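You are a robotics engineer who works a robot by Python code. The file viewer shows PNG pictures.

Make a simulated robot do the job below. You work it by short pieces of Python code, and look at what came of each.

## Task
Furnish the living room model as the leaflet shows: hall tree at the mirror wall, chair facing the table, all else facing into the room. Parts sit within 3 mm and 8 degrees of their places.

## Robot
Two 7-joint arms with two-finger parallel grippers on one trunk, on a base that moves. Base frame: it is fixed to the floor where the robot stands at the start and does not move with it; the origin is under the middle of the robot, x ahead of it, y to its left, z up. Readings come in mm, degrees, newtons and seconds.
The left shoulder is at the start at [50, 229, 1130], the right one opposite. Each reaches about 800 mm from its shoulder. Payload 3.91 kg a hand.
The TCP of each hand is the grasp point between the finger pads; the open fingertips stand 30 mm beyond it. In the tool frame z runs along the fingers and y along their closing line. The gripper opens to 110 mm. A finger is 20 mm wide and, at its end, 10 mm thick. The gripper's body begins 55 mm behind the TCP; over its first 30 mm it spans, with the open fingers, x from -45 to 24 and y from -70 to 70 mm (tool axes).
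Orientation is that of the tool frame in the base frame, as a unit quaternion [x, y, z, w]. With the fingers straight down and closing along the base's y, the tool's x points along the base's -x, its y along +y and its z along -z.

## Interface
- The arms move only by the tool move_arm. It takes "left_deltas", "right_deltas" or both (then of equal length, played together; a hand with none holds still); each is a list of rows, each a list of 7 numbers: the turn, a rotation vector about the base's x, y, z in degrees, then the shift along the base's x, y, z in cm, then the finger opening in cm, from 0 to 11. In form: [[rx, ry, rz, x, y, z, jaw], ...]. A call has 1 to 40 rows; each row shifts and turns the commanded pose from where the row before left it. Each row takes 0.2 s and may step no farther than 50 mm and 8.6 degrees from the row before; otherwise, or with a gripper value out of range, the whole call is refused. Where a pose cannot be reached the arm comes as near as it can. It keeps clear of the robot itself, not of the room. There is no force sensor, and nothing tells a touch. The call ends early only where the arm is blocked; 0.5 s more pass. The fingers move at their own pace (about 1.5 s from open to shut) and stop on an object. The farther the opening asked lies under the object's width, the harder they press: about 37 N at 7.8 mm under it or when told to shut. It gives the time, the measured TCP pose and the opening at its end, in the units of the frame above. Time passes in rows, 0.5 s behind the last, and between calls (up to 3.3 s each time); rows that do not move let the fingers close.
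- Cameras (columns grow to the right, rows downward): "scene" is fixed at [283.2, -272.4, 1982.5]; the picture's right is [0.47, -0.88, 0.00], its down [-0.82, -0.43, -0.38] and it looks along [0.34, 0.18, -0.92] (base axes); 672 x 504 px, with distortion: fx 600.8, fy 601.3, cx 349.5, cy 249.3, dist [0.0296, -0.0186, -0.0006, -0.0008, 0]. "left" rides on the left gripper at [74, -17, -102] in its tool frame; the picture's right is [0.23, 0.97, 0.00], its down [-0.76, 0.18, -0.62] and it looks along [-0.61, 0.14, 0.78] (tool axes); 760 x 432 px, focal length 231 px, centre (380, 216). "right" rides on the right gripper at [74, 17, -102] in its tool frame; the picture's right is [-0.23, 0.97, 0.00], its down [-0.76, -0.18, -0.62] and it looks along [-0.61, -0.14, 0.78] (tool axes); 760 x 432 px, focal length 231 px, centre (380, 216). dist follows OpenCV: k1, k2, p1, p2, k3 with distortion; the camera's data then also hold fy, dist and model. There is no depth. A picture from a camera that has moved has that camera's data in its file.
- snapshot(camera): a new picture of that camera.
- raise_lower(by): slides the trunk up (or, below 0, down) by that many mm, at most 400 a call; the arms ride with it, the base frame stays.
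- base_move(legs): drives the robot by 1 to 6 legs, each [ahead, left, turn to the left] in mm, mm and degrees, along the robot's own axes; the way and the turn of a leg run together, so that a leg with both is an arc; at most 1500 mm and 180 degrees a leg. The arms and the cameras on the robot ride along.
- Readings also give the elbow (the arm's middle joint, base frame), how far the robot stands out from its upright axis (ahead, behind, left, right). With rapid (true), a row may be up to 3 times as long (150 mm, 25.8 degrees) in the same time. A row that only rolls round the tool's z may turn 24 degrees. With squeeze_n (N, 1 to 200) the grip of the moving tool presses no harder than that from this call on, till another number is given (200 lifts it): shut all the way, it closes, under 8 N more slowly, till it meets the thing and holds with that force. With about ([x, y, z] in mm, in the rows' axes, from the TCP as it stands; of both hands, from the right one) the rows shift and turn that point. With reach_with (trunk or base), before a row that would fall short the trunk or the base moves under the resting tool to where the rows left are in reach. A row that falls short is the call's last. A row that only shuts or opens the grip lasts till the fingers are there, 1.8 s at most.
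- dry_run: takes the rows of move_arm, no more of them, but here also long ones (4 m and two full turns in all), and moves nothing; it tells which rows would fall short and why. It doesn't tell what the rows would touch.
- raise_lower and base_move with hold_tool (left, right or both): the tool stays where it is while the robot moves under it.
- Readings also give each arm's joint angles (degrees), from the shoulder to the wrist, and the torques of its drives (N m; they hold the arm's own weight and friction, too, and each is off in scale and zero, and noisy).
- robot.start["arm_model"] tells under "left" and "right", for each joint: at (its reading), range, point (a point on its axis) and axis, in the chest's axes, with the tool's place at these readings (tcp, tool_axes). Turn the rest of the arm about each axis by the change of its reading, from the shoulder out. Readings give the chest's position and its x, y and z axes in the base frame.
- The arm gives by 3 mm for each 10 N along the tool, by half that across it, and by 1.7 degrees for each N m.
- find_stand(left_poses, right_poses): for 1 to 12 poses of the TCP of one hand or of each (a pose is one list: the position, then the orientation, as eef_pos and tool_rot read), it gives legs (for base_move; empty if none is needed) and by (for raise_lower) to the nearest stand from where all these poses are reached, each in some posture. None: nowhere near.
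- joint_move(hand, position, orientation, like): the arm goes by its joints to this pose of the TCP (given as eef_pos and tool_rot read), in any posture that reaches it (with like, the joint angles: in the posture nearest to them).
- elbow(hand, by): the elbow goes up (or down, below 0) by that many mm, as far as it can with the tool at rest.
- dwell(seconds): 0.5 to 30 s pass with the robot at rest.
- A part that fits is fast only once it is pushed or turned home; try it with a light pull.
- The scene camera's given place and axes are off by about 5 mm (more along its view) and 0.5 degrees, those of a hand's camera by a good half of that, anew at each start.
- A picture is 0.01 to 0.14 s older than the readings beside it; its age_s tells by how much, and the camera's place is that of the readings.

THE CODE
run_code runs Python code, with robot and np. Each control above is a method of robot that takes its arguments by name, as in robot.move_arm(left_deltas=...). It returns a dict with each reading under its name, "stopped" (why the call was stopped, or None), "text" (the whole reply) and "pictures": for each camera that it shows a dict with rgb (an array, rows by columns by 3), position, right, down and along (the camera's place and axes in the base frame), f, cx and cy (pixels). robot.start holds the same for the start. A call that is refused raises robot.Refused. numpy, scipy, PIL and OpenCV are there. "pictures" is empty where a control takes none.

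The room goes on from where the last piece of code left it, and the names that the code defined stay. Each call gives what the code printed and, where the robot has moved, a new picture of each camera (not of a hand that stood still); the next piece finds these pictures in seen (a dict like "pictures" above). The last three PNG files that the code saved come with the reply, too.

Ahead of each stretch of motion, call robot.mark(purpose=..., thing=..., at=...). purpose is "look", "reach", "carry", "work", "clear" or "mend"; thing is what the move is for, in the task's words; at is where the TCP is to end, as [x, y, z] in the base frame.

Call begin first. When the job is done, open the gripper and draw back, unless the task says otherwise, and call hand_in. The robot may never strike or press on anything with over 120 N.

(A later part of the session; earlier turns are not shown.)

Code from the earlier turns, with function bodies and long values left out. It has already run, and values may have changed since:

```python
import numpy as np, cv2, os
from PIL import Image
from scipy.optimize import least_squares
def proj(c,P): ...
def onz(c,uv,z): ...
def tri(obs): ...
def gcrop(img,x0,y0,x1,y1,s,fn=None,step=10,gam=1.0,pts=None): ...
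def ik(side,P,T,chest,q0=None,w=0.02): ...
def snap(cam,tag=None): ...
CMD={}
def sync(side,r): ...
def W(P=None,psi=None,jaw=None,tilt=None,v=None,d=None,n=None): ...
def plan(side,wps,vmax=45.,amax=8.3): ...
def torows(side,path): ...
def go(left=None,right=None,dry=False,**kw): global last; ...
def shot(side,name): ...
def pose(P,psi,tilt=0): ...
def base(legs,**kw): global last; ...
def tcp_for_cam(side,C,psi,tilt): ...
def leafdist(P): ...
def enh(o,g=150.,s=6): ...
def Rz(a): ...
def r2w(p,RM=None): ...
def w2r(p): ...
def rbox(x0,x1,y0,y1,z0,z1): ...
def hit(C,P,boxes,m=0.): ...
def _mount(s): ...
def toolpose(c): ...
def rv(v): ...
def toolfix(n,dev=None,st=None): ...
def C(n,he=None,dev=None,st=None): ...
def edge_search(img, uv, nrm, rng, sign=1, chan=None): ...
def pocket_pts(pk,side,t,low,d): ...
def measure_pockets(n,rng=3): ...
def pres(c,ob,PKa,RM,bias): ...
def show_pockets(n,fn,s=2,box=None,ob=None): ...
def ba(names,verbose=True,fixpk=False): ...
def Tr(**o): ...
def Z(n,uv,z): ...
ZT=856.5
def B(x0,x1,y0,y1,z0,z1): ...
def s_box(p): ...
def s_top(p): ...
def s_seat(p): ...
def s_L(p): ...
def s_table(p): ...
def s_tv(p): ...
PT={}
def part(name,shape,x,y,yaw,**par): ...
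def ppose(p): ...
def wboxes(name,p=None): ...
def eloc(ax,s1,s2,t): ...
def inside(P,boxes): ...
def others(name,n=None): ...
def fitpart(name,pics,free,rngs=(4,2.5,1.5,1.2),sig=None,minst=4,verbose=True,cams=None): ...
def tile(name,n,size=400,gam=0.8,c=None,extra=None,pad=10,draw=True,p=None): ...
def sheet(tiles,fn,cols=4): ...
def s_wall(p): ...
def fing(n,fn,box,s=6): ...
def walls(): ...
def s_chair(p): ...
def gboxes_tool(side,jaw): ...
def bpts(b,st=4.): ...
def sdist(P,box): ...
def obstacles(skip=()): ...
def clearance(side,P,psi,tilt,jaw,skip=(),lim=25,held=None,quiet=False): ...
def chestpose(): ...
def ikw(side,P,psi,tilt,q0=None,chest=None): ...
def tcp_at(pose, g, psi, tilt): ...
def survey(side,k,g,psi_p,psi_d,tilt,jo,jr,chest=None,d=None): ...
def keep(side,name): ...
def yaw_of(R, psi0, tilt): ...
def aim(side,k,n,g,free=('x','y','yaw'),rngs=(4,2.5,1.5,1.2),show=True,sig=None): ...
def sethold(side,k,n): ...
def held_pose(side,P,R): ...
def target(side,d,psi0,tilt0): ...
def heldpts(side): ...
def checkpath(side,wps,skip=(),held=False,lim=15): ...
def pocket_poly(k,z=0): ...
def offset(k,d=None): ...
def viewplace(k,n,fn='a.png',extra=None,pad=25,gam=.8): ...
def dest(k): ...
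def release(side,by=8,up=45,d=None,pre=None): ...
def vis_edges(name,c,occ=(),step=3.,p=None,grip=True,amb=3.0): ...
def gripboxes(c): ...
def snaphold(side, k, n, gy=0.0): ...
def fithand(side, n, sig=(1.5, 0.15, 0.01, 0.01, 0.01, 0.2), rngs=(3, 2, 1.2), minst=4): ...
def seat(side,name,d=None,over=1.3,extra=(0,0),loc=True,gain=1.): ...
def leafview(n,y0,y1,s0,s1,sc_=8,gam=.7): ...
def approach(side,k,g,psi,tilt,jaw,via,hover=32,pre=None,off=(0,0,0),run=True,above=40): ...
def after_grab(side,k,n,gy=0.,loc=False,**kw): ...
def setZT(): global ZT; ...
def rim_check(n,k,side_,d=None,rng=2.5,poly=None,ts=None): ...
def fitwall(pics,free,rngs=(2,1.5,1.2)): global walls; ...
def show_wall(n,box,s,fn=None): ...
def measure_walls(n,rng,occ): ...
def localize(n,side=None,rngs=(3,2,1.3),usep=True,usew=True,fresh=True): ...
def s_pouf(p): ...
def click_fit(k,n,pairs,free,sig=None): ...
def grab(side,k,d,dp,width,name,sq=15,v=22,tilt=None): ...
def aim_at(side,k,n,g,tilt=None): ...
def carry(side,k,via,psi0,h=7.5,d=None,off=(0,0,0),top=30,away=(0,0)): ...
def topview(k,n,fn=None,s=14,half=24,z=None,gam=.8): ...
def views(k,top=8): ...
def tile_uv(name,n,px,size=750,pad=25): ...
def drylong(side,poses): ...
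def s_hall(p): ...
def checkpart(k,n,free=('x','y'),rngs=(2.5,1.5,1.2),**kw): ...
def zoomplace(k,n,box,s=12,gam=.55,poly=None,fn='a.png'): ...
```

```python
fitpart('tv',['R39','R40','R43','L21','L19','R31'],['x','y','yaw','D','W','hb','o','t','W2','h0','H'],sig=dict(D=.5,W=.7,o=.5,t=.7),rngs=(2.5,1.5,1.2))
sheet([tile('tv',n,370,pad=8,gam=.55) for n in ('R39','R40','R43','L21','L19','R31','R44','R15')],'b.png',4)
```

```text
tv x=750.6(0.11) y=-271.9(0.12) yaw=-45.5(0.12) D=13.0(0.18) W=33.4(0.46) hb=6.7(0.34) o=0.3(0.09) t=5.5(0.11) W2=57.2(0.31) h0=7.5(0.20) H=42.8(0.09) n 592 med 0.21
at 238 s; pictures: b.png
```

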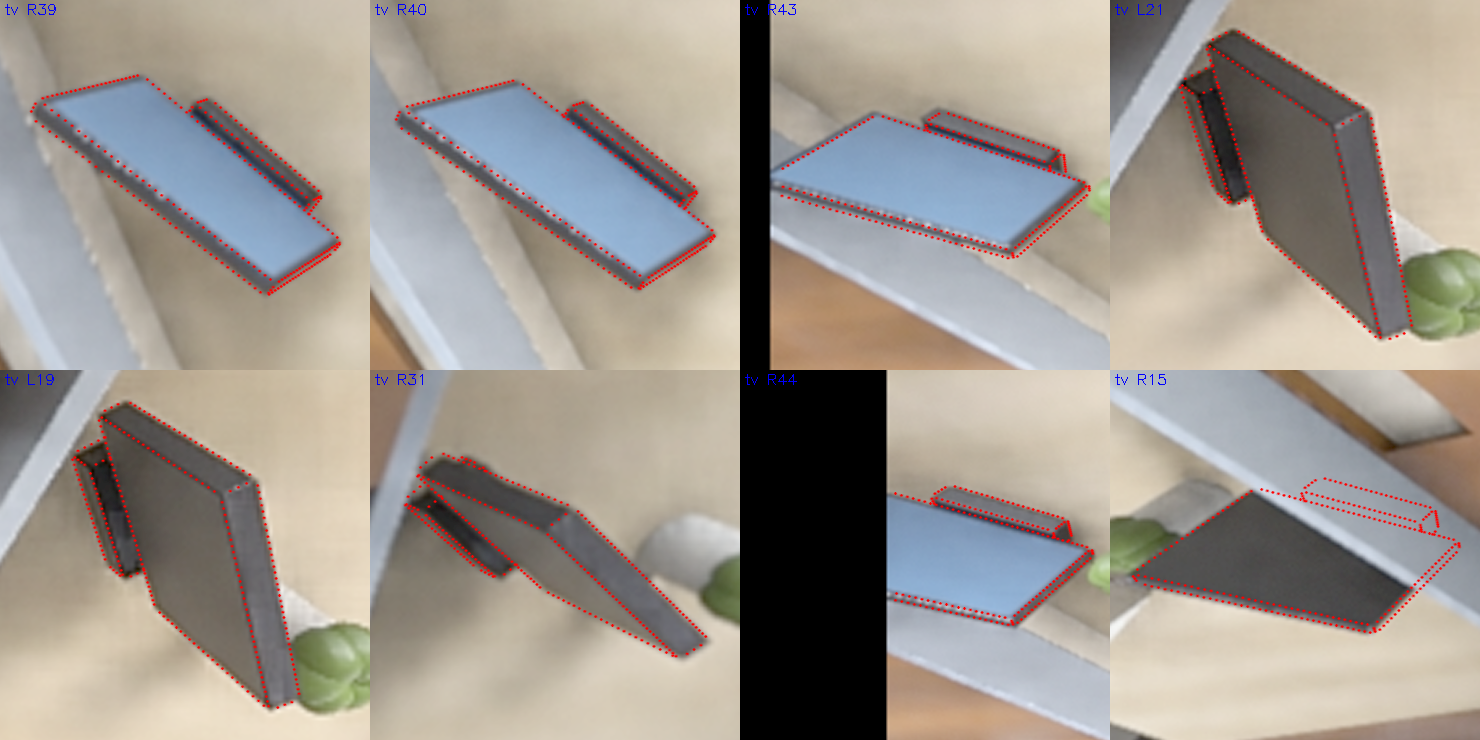

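```python
def rpts(k,p,S):
    F=np.array([f[:4] for f in PT[k]['prof'](p)]);o,R=ppose(p);i=S[:,0].astype(int);t=S[:,1]
    r=F[i,0]*(1-t)+F[i,2]*t;z=F[i,1]*(1-t)+F[i,3]*t
    return o+np.stack([r*np.cos(S[:,2]),r*np.sin(S[:,2]),z],1)@R.T
def redges(k,c,p=None,occ=(),grip=True,allf=False,dens=1.):
    p=p or PT[k]['p'];F=PT[k]['prof'](p);o,R=ppose(p);cc=(c['position']-o)@R;az=np.arctan2(cc[1],cc[0]);rho=np.hypot(*cc[:2]);S=[];T=[]
    for i,(r0,z0,r1,z1,use) in enumerate(F):
        if allf: use=use or 'bts'
        for t,fl in ((0,'b'),(1,'t')):
            if fl in use:
                for a in np.arange(0,2*np.pi,np.pi/(14*dens)): S.append((i,t,a));T.append((0,.02))
        if 's' in use:
            sl=(r1-r0)/(z1-z0);q=(r0+sl*(cc[2]-z0))/rho
            if abs(q)<1:
                for sg in (1,-1):
                    for t in np.linspace(.1,.9,max(2,int((z1-z0)/2.*dens))): S.append((i,t,az+sg*np.arccos(q)));T.append((.02,0))
    S=np.array(S);T=np.array(T);P=rpts(k,p,S);S2=S.copy();S2[:,1:]+=T;uv=proj(c,P);tn=proj(c,rpts(k,p,S2))-uv;tn/=np.linalg.norm(tn,axis=1)[:,None]
    Pl=(P-o)@R;dv=cc-Pl;dv/=np.linalg.norm(dv,axis=1)[:,None];Q=Pl[:,None]+dv[:,None]*np.arange(.6,60,.4)[None,:,None];rq=np.hypot(Q[...,0],Q[...,1]);vis=np.ones(len(S),bool)
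    for j,(r0,z0,r1,z1,use) in enumerate(F):
        m=np.where((S[:,0]==j)|(bool(use)),-.12,.5)[:,None]
        vis&=~((Q[...,2]>z0-m)&(Q[...,2]<z1+m)&(rq<r0+(r1-r0)*(Q[...,2]-z0)/(z1-z0)+m)).any(1)
    bx=list(occ)+(gripboxes(c) if grip else [])
    if bx: vis&=~hit(c['position'],P+[0,0,.3],bx)
    H,Wd=c['rgb'].shape[:2];vis&=(uv[:,0]>3)&(uv[:,0]<Wd-4)&(uv[:,1]>3)&(uv[:,1]<H-4)
    return S[vis],uv[vis],np.stack([-tn[:,1],tn[:,0]],1)[vis]
def fitround(k,pics,free,rngs=(3,2,1.2),sig=None,minst=4,occ=True,grip=True,verbose=True):
    p=PT[k]['p'];cs={n:C(n) for n in pics};mu=np.array([p[a] for a in free]);sg=np.array([(sig or {}).get(a,3.) for a in free])
    for rng in rngs:
        obs=[]
        for n,c in cs.items():
            S,uv,nr=redges(k,c,occ=others(k,n) if occ else (),grip=grip)
            if not len(S): continue
            off,st=edge_search(c['rgb'].astype(np.float32),uv,nr,rng);ok=st>minst
            if ok.any(): obs.append((c,S[ok],(uv+nr*off[:,None])[ok],nr[ok],np.minimum(1,st[ok]/15)))
        def f(x):
            q=dict(p,**dict(zip(free,x)))
            return np.concatenate([((proj(c,rpts(k,q,S))-uv)*nr).sum(1)*w/.5 for c,S,uv,nr,w in obs]+[(x-mu)/sg])
        r=least_squares(f,[p[a] for a in free],loss='cauchy',f_scale=max(.6,rng/2.5));p.update(zip(free,map(float,r.x)))
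    sd=np.sqrt(np.diag(np.linalg.pinv(r.jac.T@r.jac)))
    if verbose: print(k,' '.join('%s=%.2f(%.2f)'%(a,p[a],s) for a,s in zip(free,sd)),'n',len(r.fun),'med %.2f'%(np.median(np.abs(r.fun))*.5))
def rtile(k,n,size=370,pad=8,gam=.8,extra=None,draw=True):
    c=C(n);im=tile(k,n,size,gam,pad=pad,draw=False,extra=extra)
    if draw:
        a=tile_uv(k,n,(0,0),size,pad);s=size/(tile_uv(k,n,(size,0),size,pad)[0]-a[0])
        for q in redges(k,c,grip=False,allf=True,dens=2)[1]: cv2.circle(im,tuple(np.round((q-a)*s*16).astype(int).tolist()),14,(255,0,0),-1,cv2.LINE_AA,4)
    return im
PT['plant']['prof']=lambda p:[(p['r'],0,p['r'],p['h1'],'bs'),(p['r2']-2,p['h1'],p['r2'],p['h1']+3,''),(p['r2'],p['h1']+3,p['r2'],p['H']-4,''),(p['r2'],p['H']-4,p['r2']-3,p['H'],'')]
PT['plant']['p'].update(r=7.2,h1=20.,r2=10.,H=32.)
print(Tr(R39=tile_uv('plant','R39',(170,215),370,8),R44=tile_uv('plant','R44',(168,600-370),370,8),R45=tile_uv('plant','R45',(165,612-370),370,8)))
fitround('plant',['R39','R40','R43','R44','R45','R31'],['x','y','r'],rngs=(4,3,2,1.2),sig=dict(r=.5))
sheet([rtile('plant',n) for n in ('R18','R39','R40','R43','R44','R45','L21','R31')],'a.png',4)
PT['candle']['prof']=lambda p:[(p['r'],0,p['r'],p['h1'],'bs'),(p['r2'],p['h1'],p['r2'],p['H'],'bts')]
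PT['candle']['p'].update(r=7.2,h1=22.,r2=7.8,H=27.)
print([(float(a),b) for a,b,c in views('candle',12)],[(float(a),b) for a,b,c in views('lampY',14)])
sheet([rtile('candle',n,pad=12) for n in ('L39','L40','L18','L17','L6','L26','L43','R41')],'b.png',4)
PT['lampY']['prof']=lambda p:[(p['r'],0,p['r'],p['hb'],'bs'),(p['r']+.5,p['hb'],p['r']+.5,p['hb']+6,''),(p['r1'],p['h1'],p['r2'],p['H'],'bts')]
PT['lampY']['p'].update(r=7.2,hb=7.,r1=10.,h1=26.,r2=9.,H=42.)
sheet([rtile('lampY',n,pad=12) for n in ('L24','L35','L36','L31','L32','L27','L28','L13')],'c.png',4)
```

```text
(array([ 730.1, -323.1,  882.3]), [array([0.1, 0.1]), array([-1.5, -0.2]), array([-0.6, -0.5])])
plant x=729.44(0.11) y=-322.70(0.13) r=7.06(0.08) n 159 med 0.29
[(2.06, 'L40'), (1.7, 'L39'), (1.62, 'L18'), (1.37, 'L17'), (1.11, 'R14'), (1.1, 'R15'), (1.09, 'R16'), (1.08, 'R13'), (1.08, 'R12'), (1.07, 'R11'), (1.06, 'L6'), (1.05, 'R31')] [(2.43, 'L24'), (2.02, 'L23b'), (2.02, 'L23'), (1.98, 'L17'), (1.39, 'L28'), (1.32, 'L13'), (1.3, 'L32'), (1.29, 'L36'), (1.21, 'L27'), (1.15, 'L31'), (1.14, 'L35'), (1.02, 'L12'), (0.89, 'L6'), (0.68, 'R31')]
at 238 s; pictures: a.png, b.png, c.png
```

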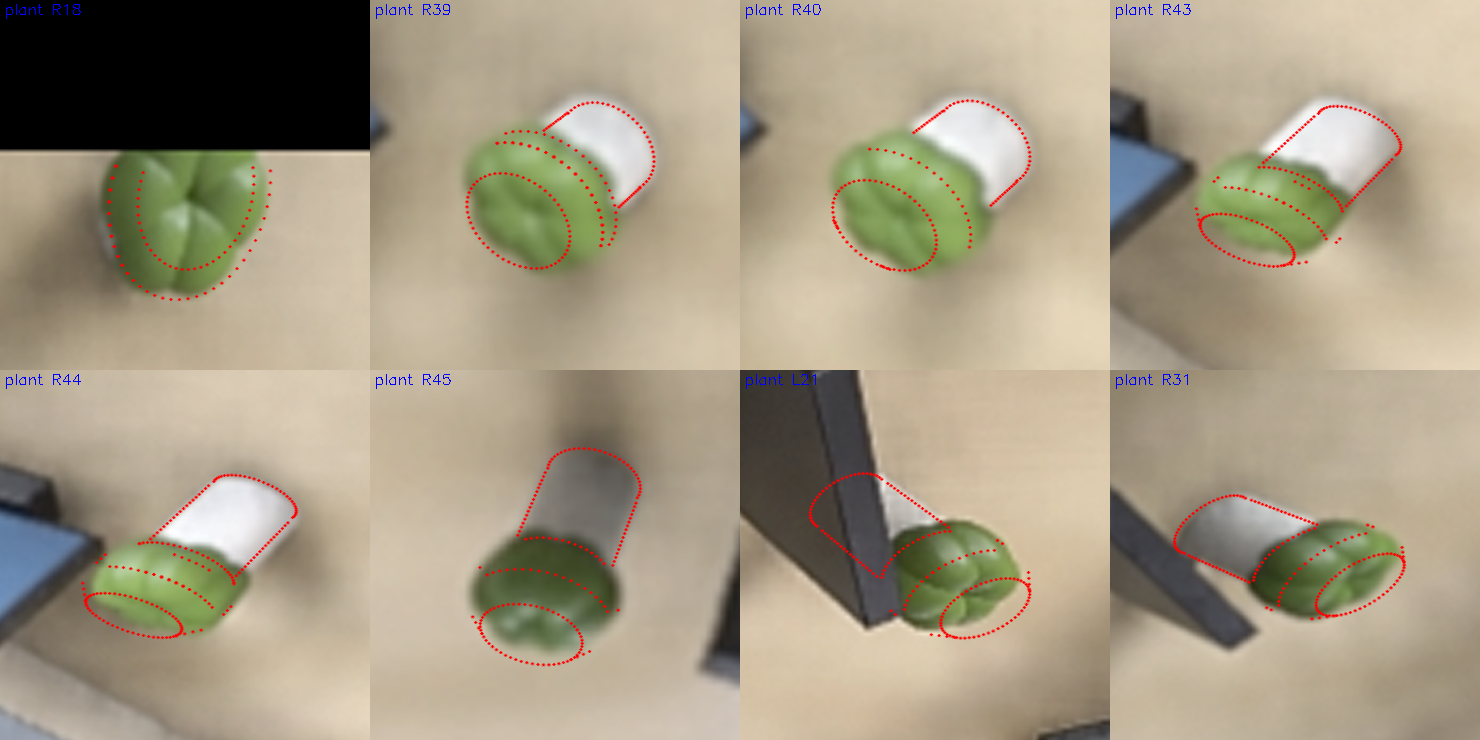

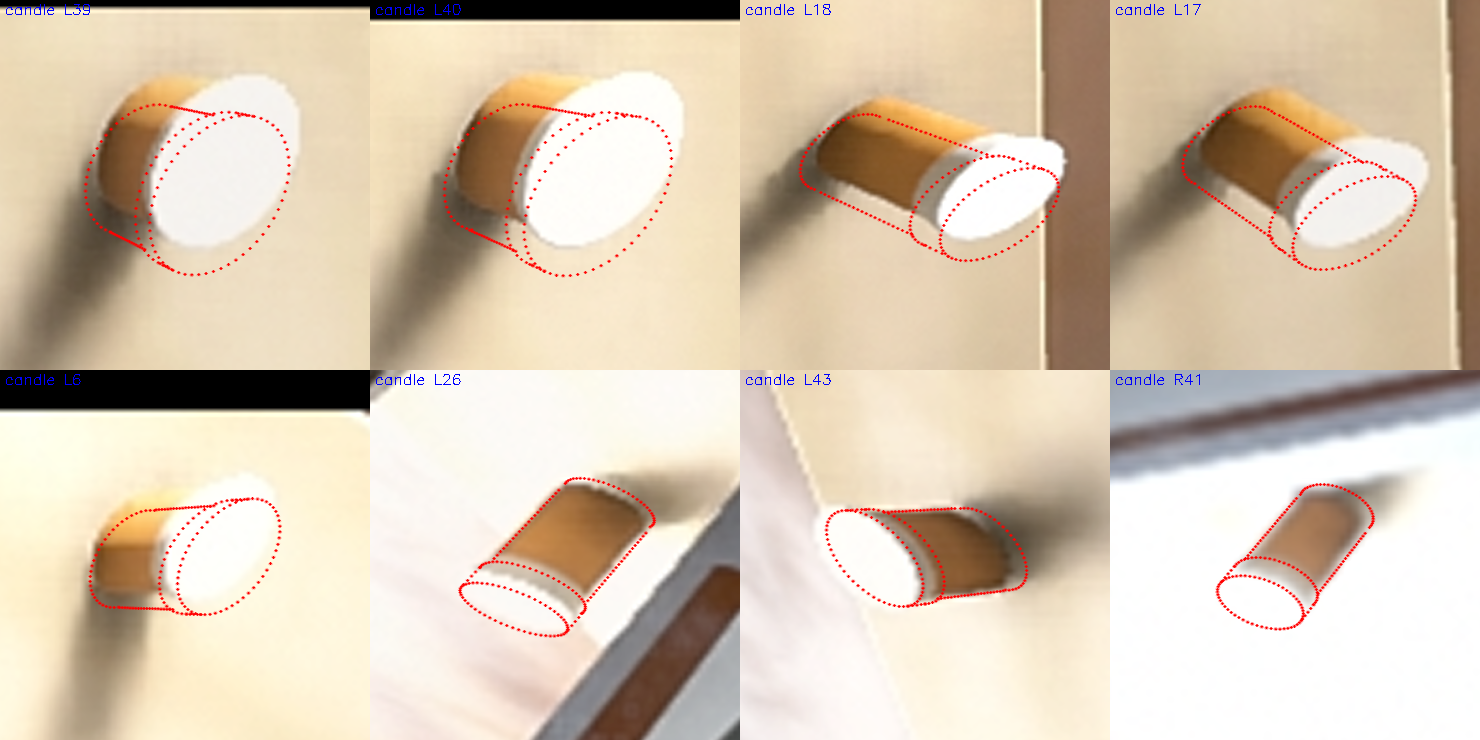

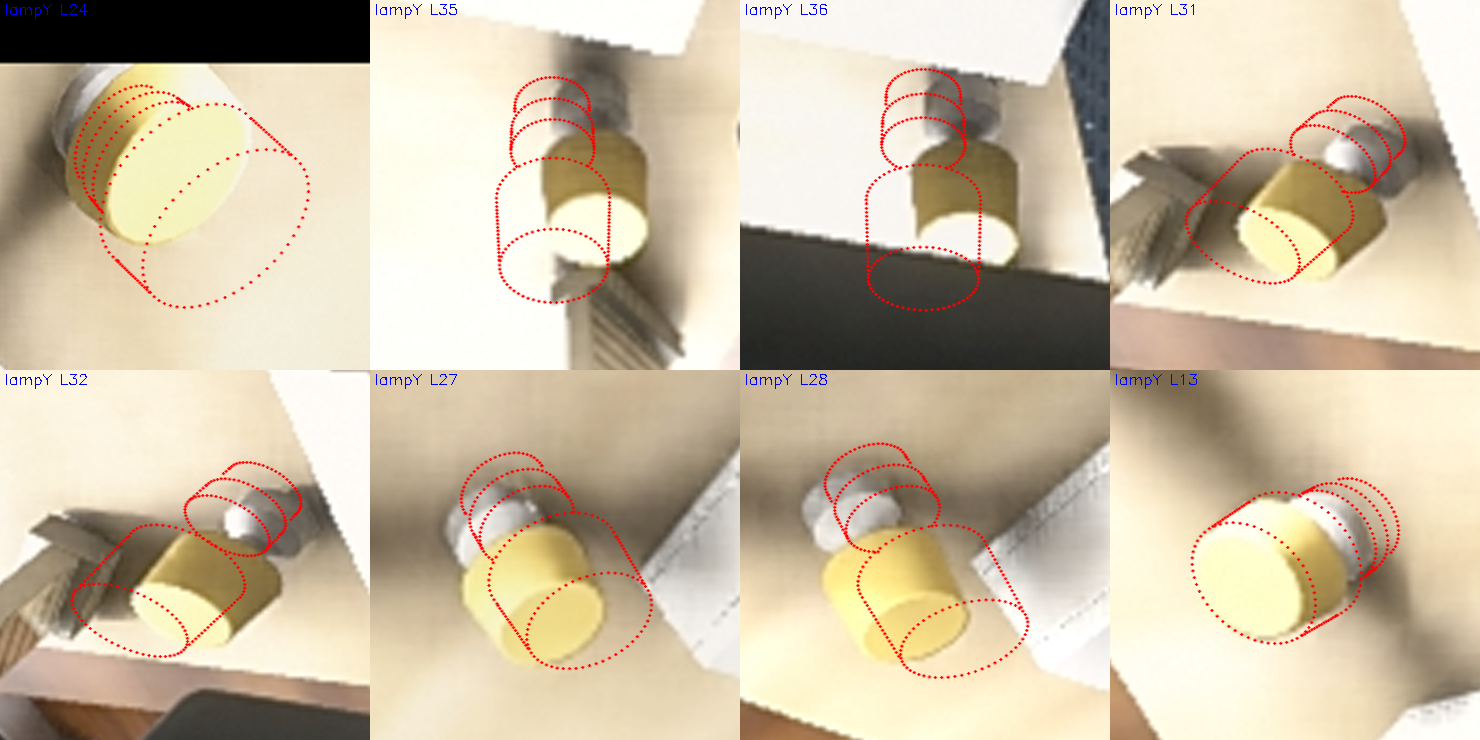

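```python
PT['plant']['p'].update(h1=18.,H=30.)
print(Tr(L35=tile_uv('lampY','L35',(598-370,230),370,12),L31=tile_uv('lampY','L31',(1288-1110,245),370,12),L27=tile_uv('lampY','L27',(565-370,620-370),370,12),L13=tile_uv('lampY','L13',(1250-1110,585-370),370,12)))
P,_=Tr(L35=tile_uv('lampY','L35',(598-370,230),370,12),L31=tile_uv('lampY','L31',(1288-1110,245),370,12),L27=tile_uv('lampY','L27',(565-370,620-370),370,12),L13=tile_uv('lampY','L13',(1250-1110,585-370),370,12))
PT['lampY']['p'].update(x=P[0],y=P[1],H=P[2]-ZT,h1=P[2]-ZT-15,r2=8.,r1=10.)
fitround('lampY',['L35','L31','L32','L27','L28','L13','L24'],['x','y','H','h1','r1','r2'],rngs=(3,2,1.2),occ=False)
sheet([rtile('lampY',n,pad=12) for n in ('L24','L35','L36','L31','L32','L27','L28','L13')],'c.png',4)
PT['candle']['p'].update(x=881.5,y=238.,H=26.5)
fitround('candle',['L39','L40','L18','L17','L26','L43'],['x','y','H','h1','r','r2'],rngs=(3,2,1.2),occ=False)
sheet([rtile('candle',n,pad=12) for n in ('L39','L40','L18','L17','L6','L26','L43','R41')],'b.png',4)
# lobes of the plant from above
sheet([topview('plant',n,s=16,half=14,z=26) for n in ('R18','R39','R40')],'a.png',3)
```

```text
(array([731.1, 453.8, 888.9]), [array([-2. ,  0.3]), array([ 1.1, -0. ]), array([-1.7,  1.1]), array([0.4, 1.2])])
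lampY x=732.02(0.06) y=454.31(0.05) H=33.86(0.13) h1=18.83(0.20) r1=9.85(0.08) r2=8.21(0.06) n 436 med 0.32
candle x=881.56(0.05) y=238.88(0.07) H=24.42(0.10) h1=24.42(0.10) r=7.29(0.05) r2=8.35(0.03) n 466 med 0.31
at 238 s; pictures: c.png, b.png, a.png
```

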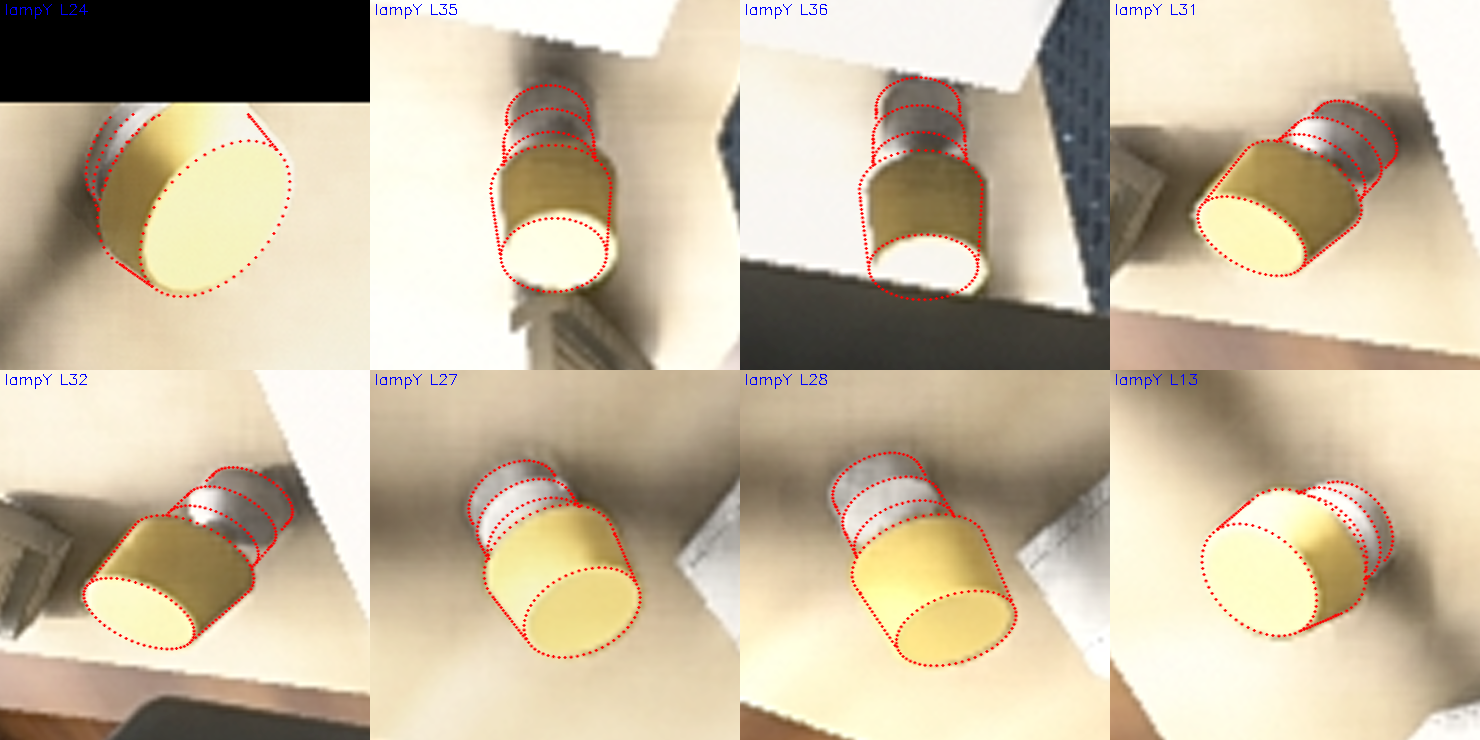

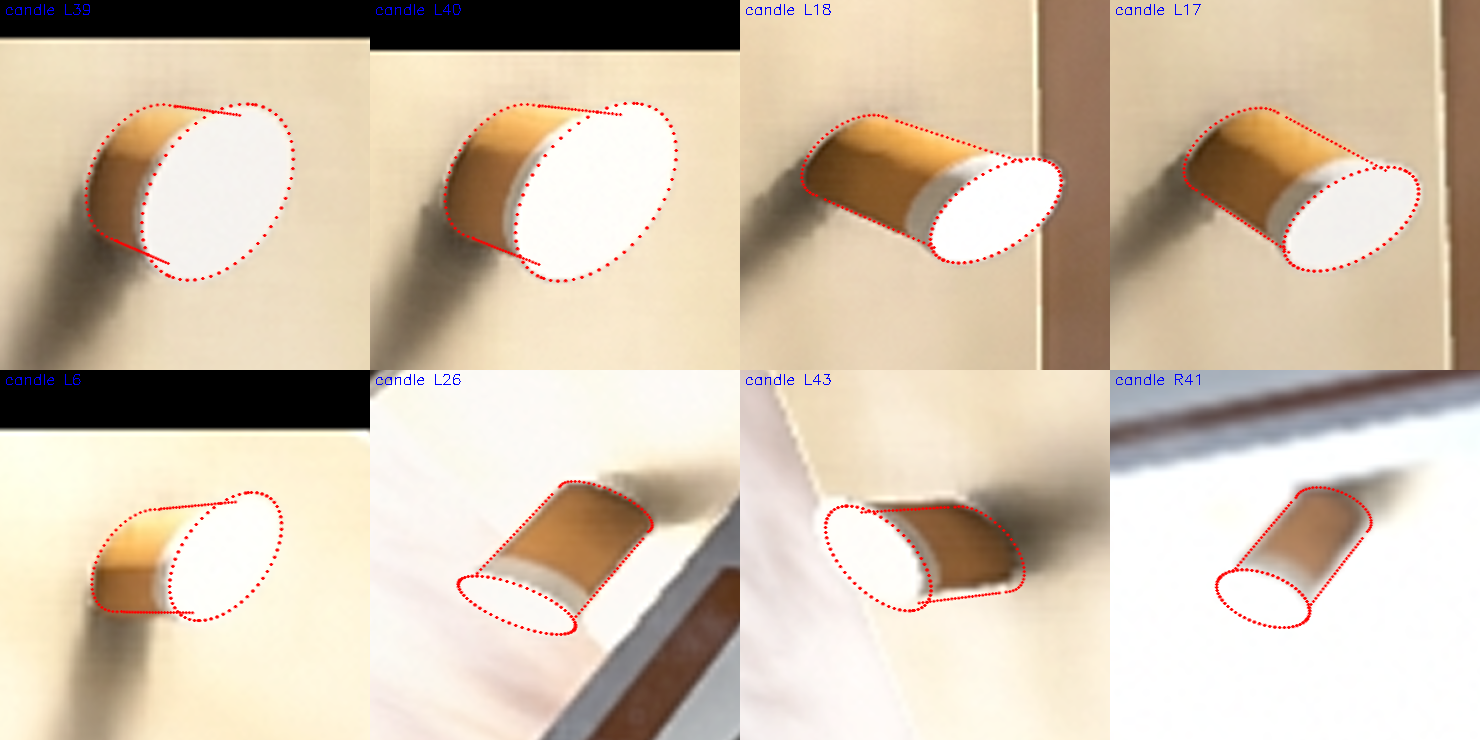

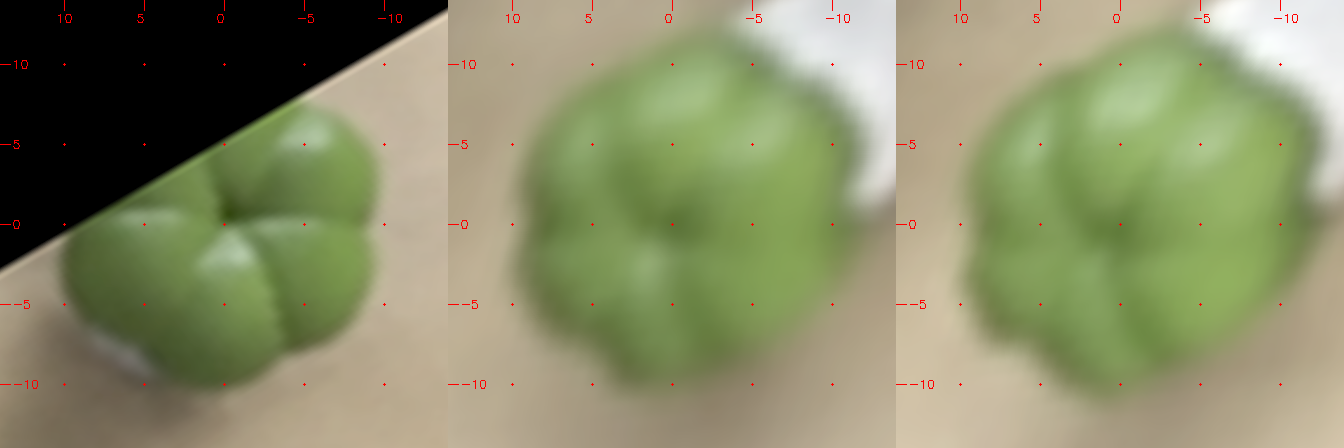

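```python
PT['candle']['p'].update(h1=19.5,r2=8.1,H=24.7,D=16.2,W=16.2);PT['lampY']['p'].update(D=19.7,W=19.7)
side_pose=dict(PT['sideD']['p'])
wr=release('right',by=8,up=42);PT['sideD']['p'].update(rx=0.,ry=0.);go(right=wr)
g=(0,0,10.5)
wp,T=approach('right','plant',g,-122,4,33,[W((685,-235,990),psi=-35,jaw=38),W((715,-295,985),psi=-92,jaw=34)],hover=30,off=(0.,-0.5,1.5),above=30)
robot.mark(purpose='reach',thing='plant',at=[float(x) for x in T]);go(right=wp);keep('right','R47');localize('R47')
fitround('plant',['R47'],['x','y'],rngs=(4,3,2,1.2))
sheet([rtile('plant','R47',660,pad=20,draw=False),rtile('plant','R47',660,pad=20),topview('plant','R47',s=22,half=15,z=25)],'a.png',3)
```

```text
right cmd [ 667.2 -192.9  973.7] psi -1.6 err [-0.1 -3.1  1.3] [0.09 0.07 0.13] open 39.6 q [ 106   65 -117  122  -98   73 -107] chest z 1208.9
  > right joints allow a turn about the tool's z of: [280.0, -60.0]
grasp at [ 730.6 -320.4  893.7]
   clear [('mat', (9.8, 'tip+')), ('tv', (12.0, 'fin-'))]
path 18 rows [('plant', (9.4, 'tip-', 18))]
18 rows every row is in reach
right cmd [ 730.6 -320.4  923.7] psi -122.0 err [0.9 1.2 1.6] [-0.12 -0.26  0.32] open 33.5 q [ 101   69 -121   96  -90   73  -18] chest z 1206.1
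  > right joints allow a turn about the tool's z of: [190.0, -150.0]
loc R47 0 88 dev [ 0.08 -0.5  -0.29  0.   -0.01 -0.01] med 0.19 tool-cmd [1.16 0.36 1.57]
plant x=730.01(0.18) y=-322.71(0.35) n 22 med 0.18
at 243 s; pictures: scene, right, a.png
```

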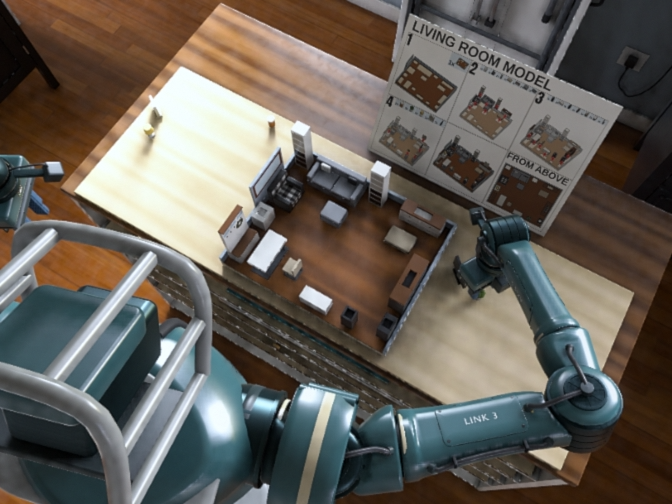

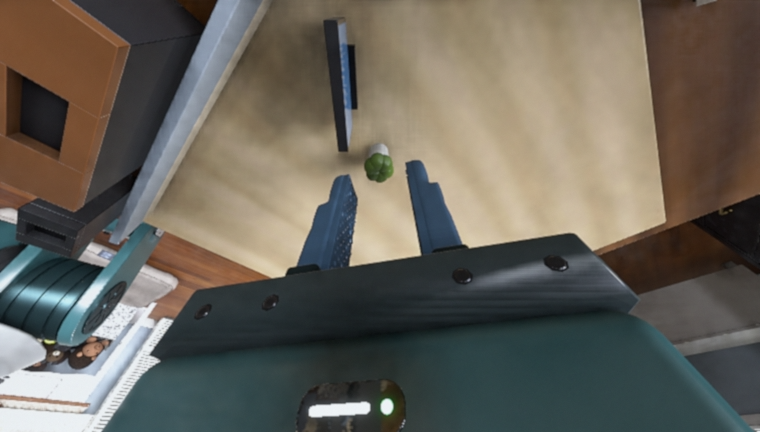

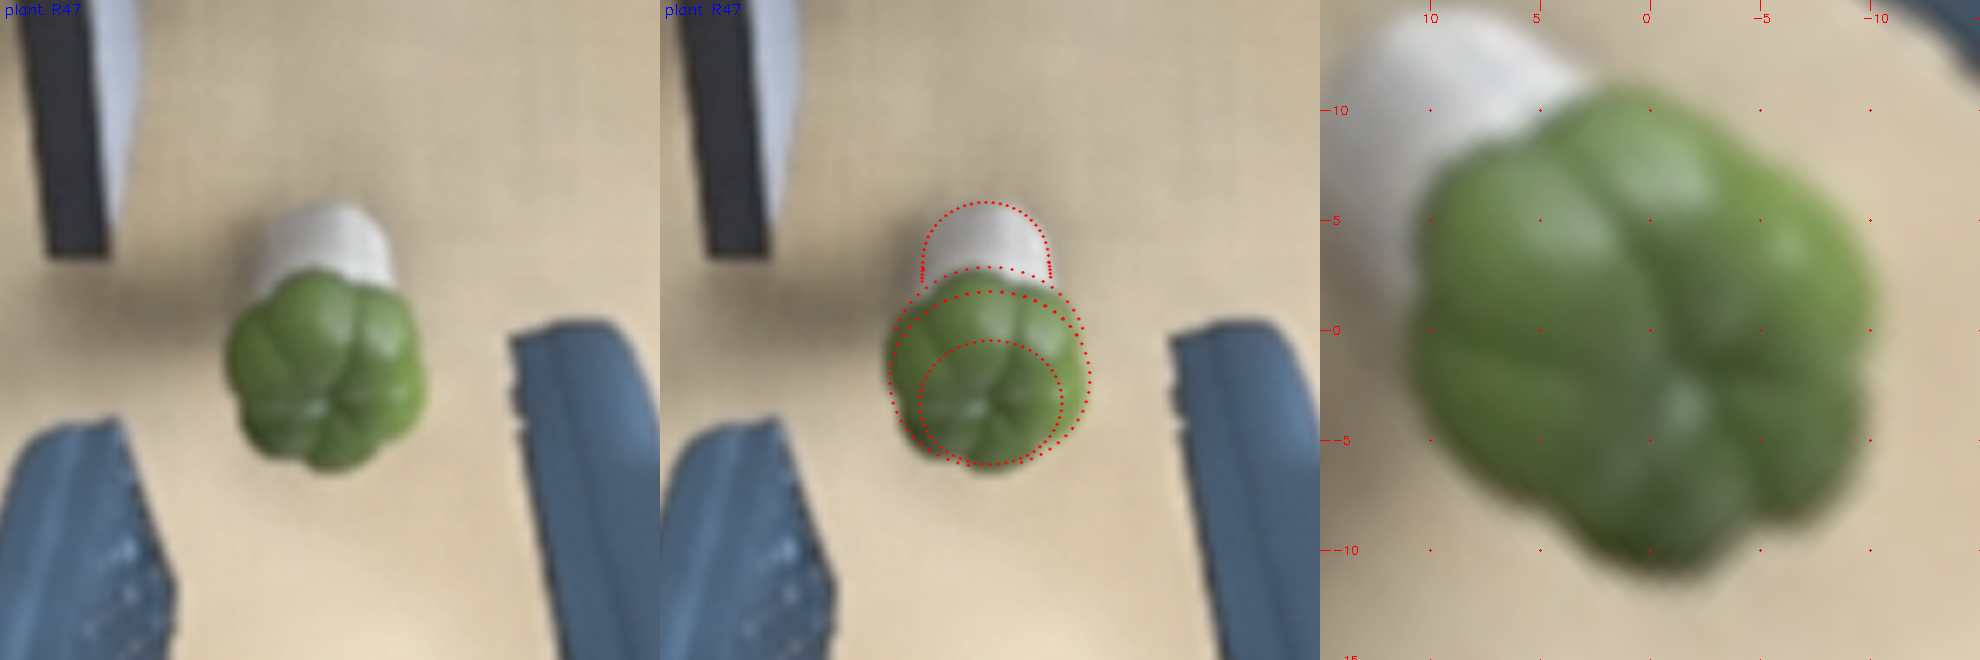

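```python
c=C('R47');ps=yaw_of(c['R'],CMD['right']['psi'],0)
d=tcp_at(PT['plant']['p'],g,ps-3,4)-c['P'];print(d)
grab('right','plant',d,-3,18.,'R48',sq=10)
localize('R48')
p=PT['plant']['p'];c=C('R48');yv=c['R'][:,1];print('lateral',(np.array([p['x'],p['y'],ZT+24])-c['P'])@yv)
fitround('plant',['R48'],['x','y'],rngs=(3,2,1.2),grip=False)
print('lateral',(np.array([p['x'],p['y'],ZT+24])-c['P'])@yv)
sheet([rtile('plant','R48',700,pad=16,draw=False),rtile('plant','R48',700,pad=16)],'a.png',2)
```

```text
[ -0.51027131  -0.92568806 -30.06977964]
right cmd [ 730.  -321.4  893.7] psi -125.0 err [-0.9 -1.   1.6] [-0.19 -0.09  0.19] open 19.4 q [  97   68 -122   95  -91   69  -15] chest z 1206.1
  > right joints allow a turn about the tool's z of: [180.0, -150.0]
loc R48 0 68 dev [ 0.15  0.74  0.27  0.01 -0.04  0.07] med 0.16 tool-cmd [-1.27  0.01  1.81]
lateral 1.731036118484201
plant x=729.06(0.26) y=-322.41(0.33) n 21 med 0.19
lateral 0.7747284135001014
at 245 s; pictures: scene, right, a.png
```

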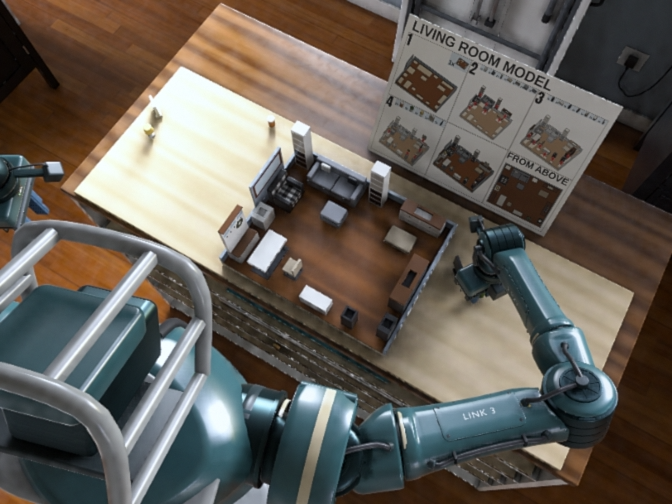

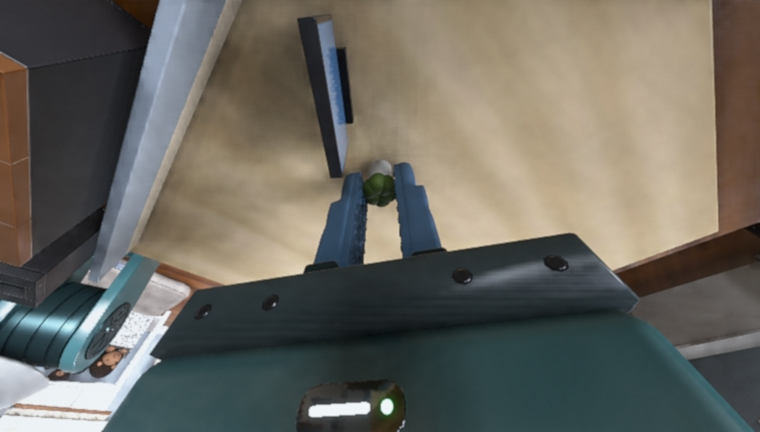

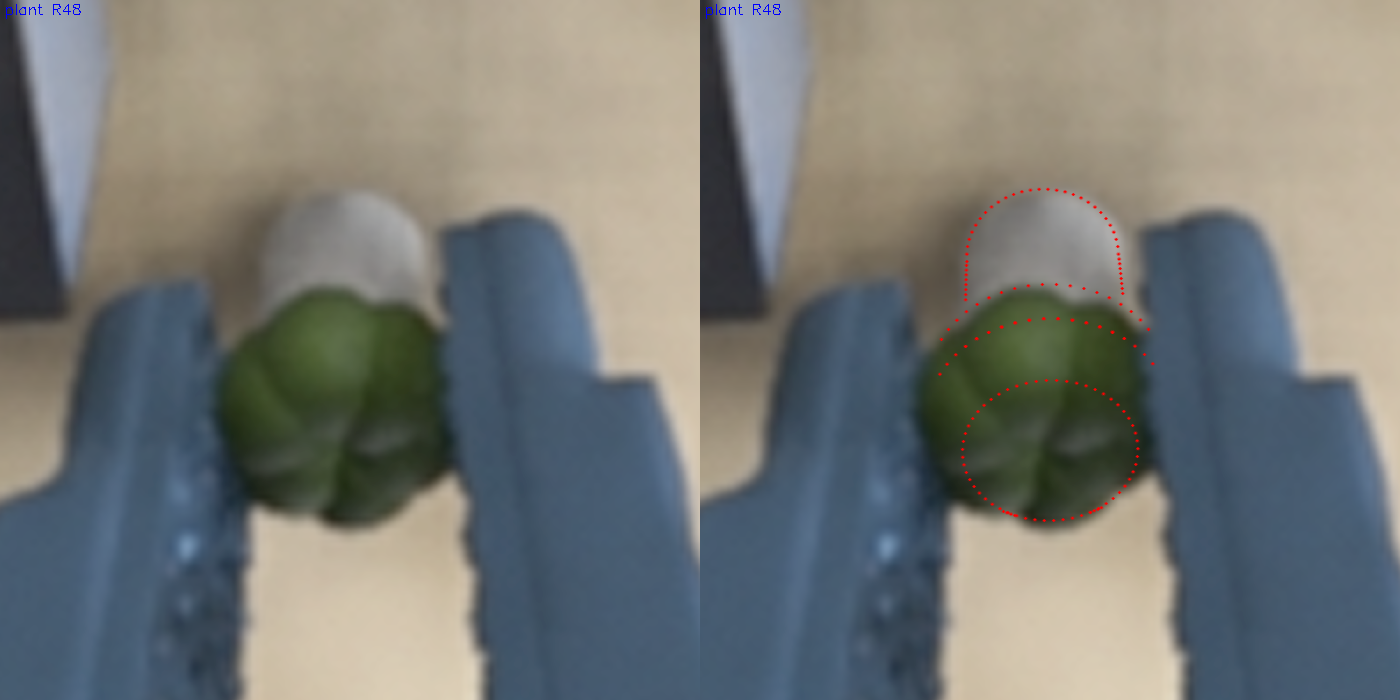

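```python
RD=4.8
def dest4(par,yaw):
    p=PT[par]['p'];return dict(x=p['x'],y=p['y'],z=p['z']+p['H']-RD,yaw=yaw,rx=0.,ry=0.)
def rec_poly(par,dz=0.):
    p=PT[par]['p'];o,R=ppose(p)
    return o+np.array([[a*p['rd']/2,b*p['rw']/2,p['H']+dz] for a,b in ((1,1),(1,-1),(-1,-1),(-1,1))])@R.T
def top_poly(par):
    p=PT[par]['p'];o,R=ppose(p)
    return o+np.array([[a*p['D']/2,b*p['W']/2,p['H']] for a,b in ((1,1),(1,-1),(-1,-1),(-1,1))])@R.T
sethold('right','plant','R48')
dP=dest4('spkS',PT['plant']['p']['yaw']+(-181.9-CMD['right']['psi']))
wp,T=carry('right','plant',[W(d=(0,0,12),v=12),W((726,-318,950),psi=-128,v=40),W((690,-275,995),psi=-142),W((600,-165,1005),psi=-172)],-181.9,h=9,d=dP,off=(0.,-0.5,1.5),top=24)
robot.mark(purpose='carry',thing='plant',at=[float(x) for x in T]); go(right=wp); keep('right','R49'); localize('R49','right'); offset('plant',dP)
sheet([rtile('plant','R49',750,pad=28,draw=False,gam=.6),rtile('plant','R49',750,pad=28,gam=.6,extra=[rec_poly('spkS'),top_poly('spkS')])],'a.png',2)
```

```text
in hand [ 2.1   0.68 40.63] part axes in tool [-157.5  -82.6    5.3]
target [ 562.8 -125.7  958.1] -181.5 3.97
path 16 rows [('spkS', (2.7, 'held', 16)), ('mat', (4.1, 'held', 1)), ('tv', (11.7, 'fin-', 1))]
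16 rows every row is in reach
right cmd [ 562.8 -125.7  967.1] psi -181.5 err [ 0.3 -1.9  2.2] [ 0.17 -0.3   0.03] open 19.4 q [ 104   54 -117  133  -90   73   92] chest z 1208.0
  > right joints allow a turn about the tool's z of: [80.0, -260.0]
loc R49 0 14 dev [ 0.03  0.11 -0.22  0.01 -0.    0.02] med 0.04 tool-cmd [-0.25 -1.57  1.81]
plant off [-0.03 -1.02  9.3 ] yaw 0.12 tilt 0.44 0.09
at 249 s; pictures: scene, right, a.png
```

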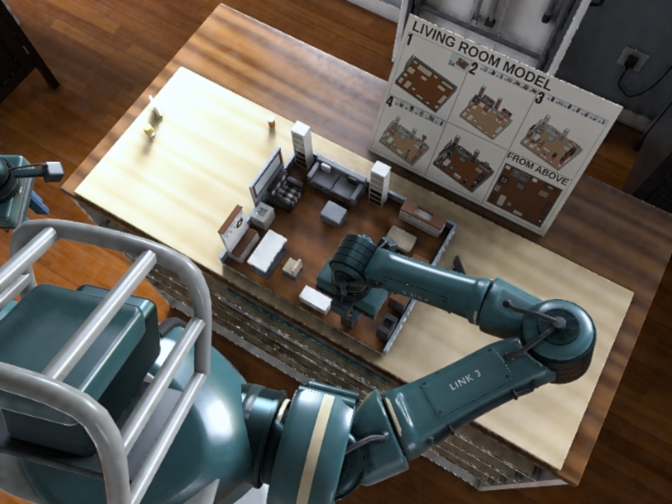

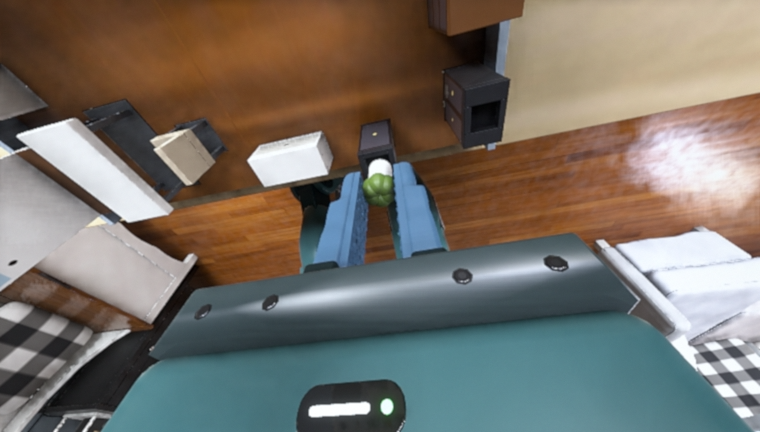

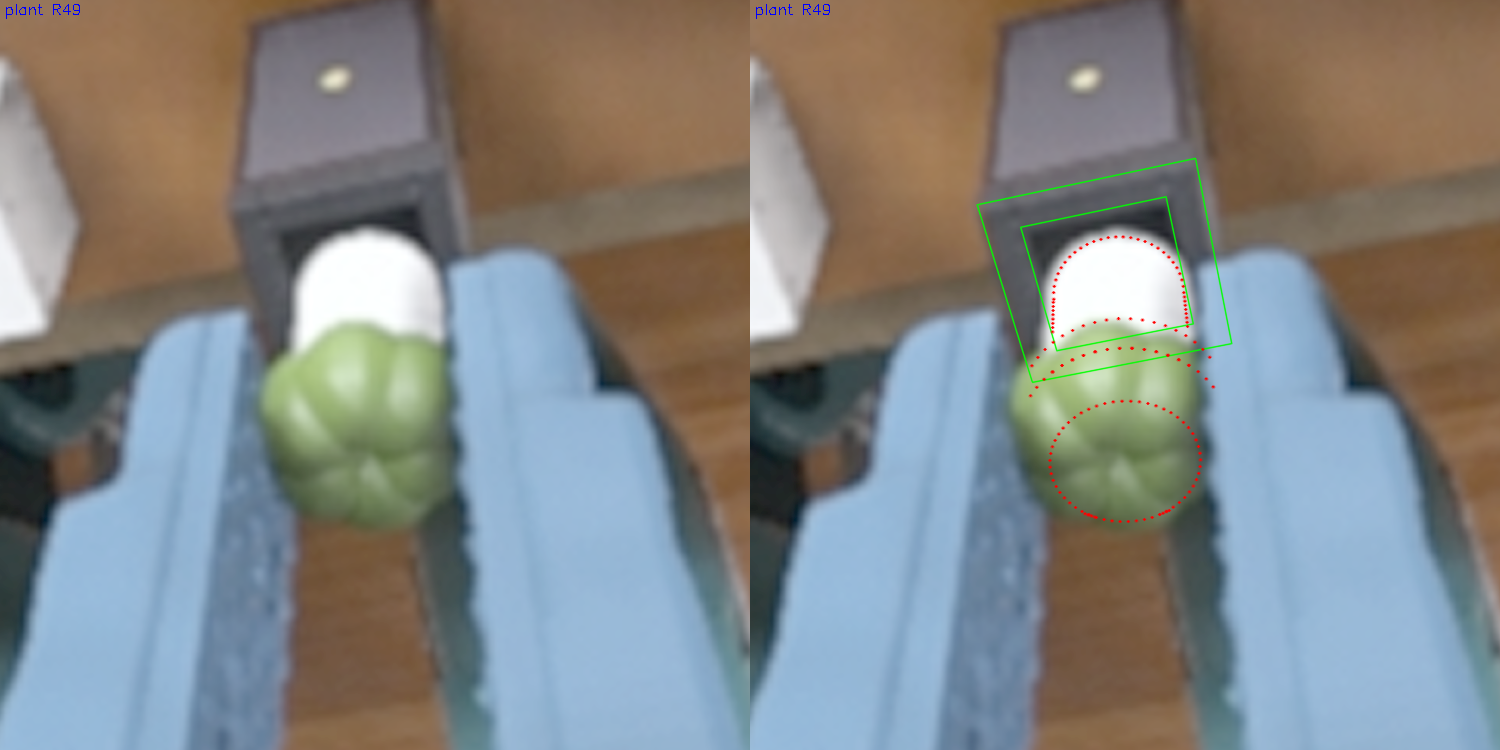

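```python
print(rec_poly('spkS').round(1));zt=rec_poly('spkS')[0,2]
for px in [(276,232),(420,202)]: print(onz(C('R49'),tile_uv('plant','R49',px,750,28),zt).round(2))
checkpart('spkS','R49');checkpart('spkS','R49',('x','y','z'));checkpart('bench','R49');checkpart('spkB','R49');checkpart('chair','R49');checkpart('table','R49')
print(PT['plant']['p'])
gcrop(C('R49')['rgb'],350,135,410,185,18,'a.png',5,0.5)
```

```text
[[ 570.3 -119.1  923.8]
 [ 569.8 -135.1  923.8]
 [ 553.8 -134.6  923.8]
 [ 554.4 -118.6  923.8]]
[[ 569.59 -119.56  923.77]]
[[ 569.06 -135.44  923.77]]
spkS R49 {'x': np.float64(-1.09), 'y': np.float64(-1.21)}
spkS R49 {'x': np.float64(-1.71), 'y': np.float64(-0.95), 'z': np.float64(-1.34)}
bench R49 {'x': np.float64(-0.88), 'y': np.float64(0.51)}
spkB R49 {'x': np.float64(-1.53), 'y': np.float64(-1.02)}
chair R49 {'x': np.float64(-0.77), 'y': np.float64(-0.57)}
table R49 {'x': np.float64(-0.3), 'y': np.float64(1.29)}
{'x': np.float64(562.062548741072), 'y': np.float64(-127.87790392829834), 'z': np.float64(928.2737278187489), 'yaw': np.float64(-56.78172382411121), 'rx': np.float64(0.43557905769170563), 'ry': np.float64(0.08521947937055312), 'D': 20.0, 'W': 20.0, 'H': 30.0, 'r': 7.0641313953278315, 'h1': 18.0, 'r2': 10.0}
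at 249 s; pictures: a.png
```

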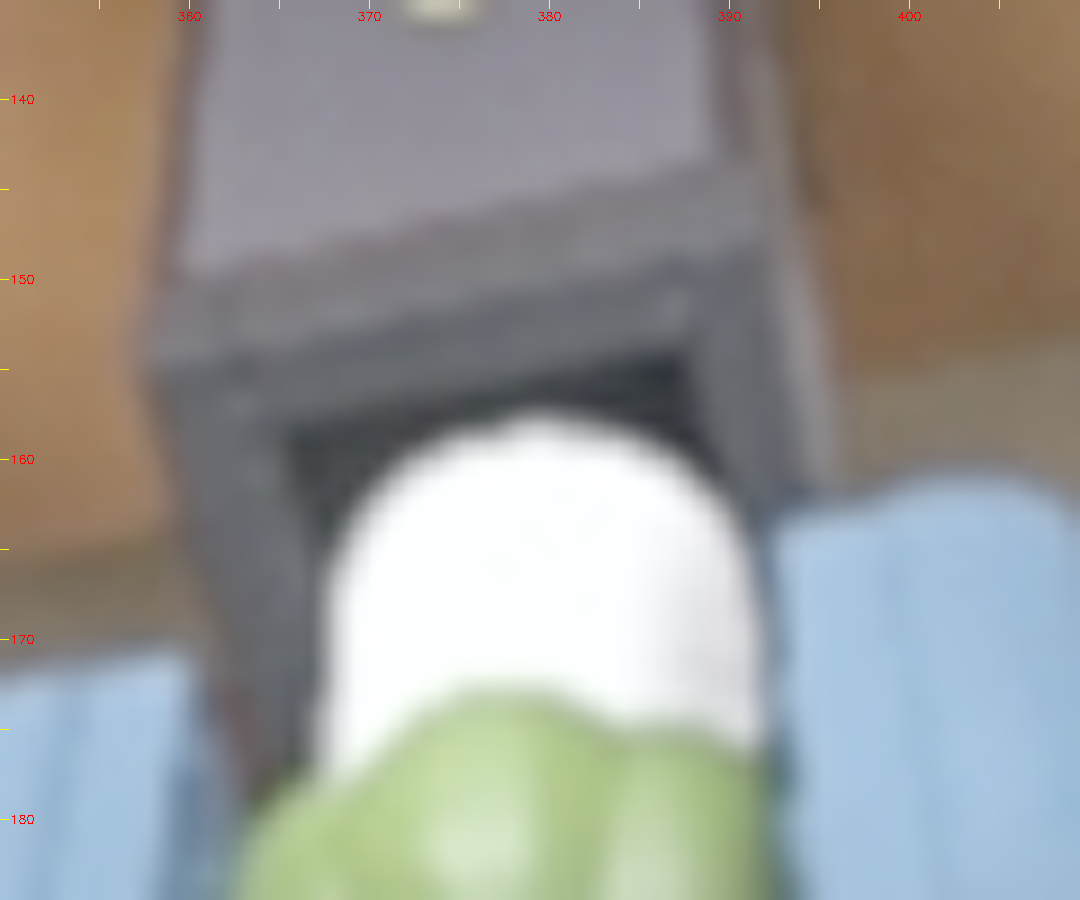

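```python
dP.update(x=561.45,y=-127.4)
seat('right','R50',d=dP,over=1.3,gain=.85)
sheet([rtile('plant','R50',750,pad=28,draw=False,gam=.6),rtile('plant','R50',750,pad=28,gam=.6,extra=[rec_poly('spkS'),top_poly('spkS')])],'a.png',2)
```

```text
right cmd [ 562.3 -125.3  956.5] psi -181.5 err [1.8 1.1 3.2] [ 0.18 -0.3   0.15] open 19.4 q [ 103   53 -118  133  -92   72   93] chest z 1208.2
  > right joints allow a turn about the tool's z of: [80.0, -260.0]
loc R50 0 10 dev [-0.33 -0.02 -0.3  -0.01  0.    0.02] med 0.11 tool-cmd [0.96 0.5  3.48]
plant off [1.26 2.05 0.37] yaw 0.24 tilt 0.44 0.18
at 250 s; pictures: scene, right, a.png
```

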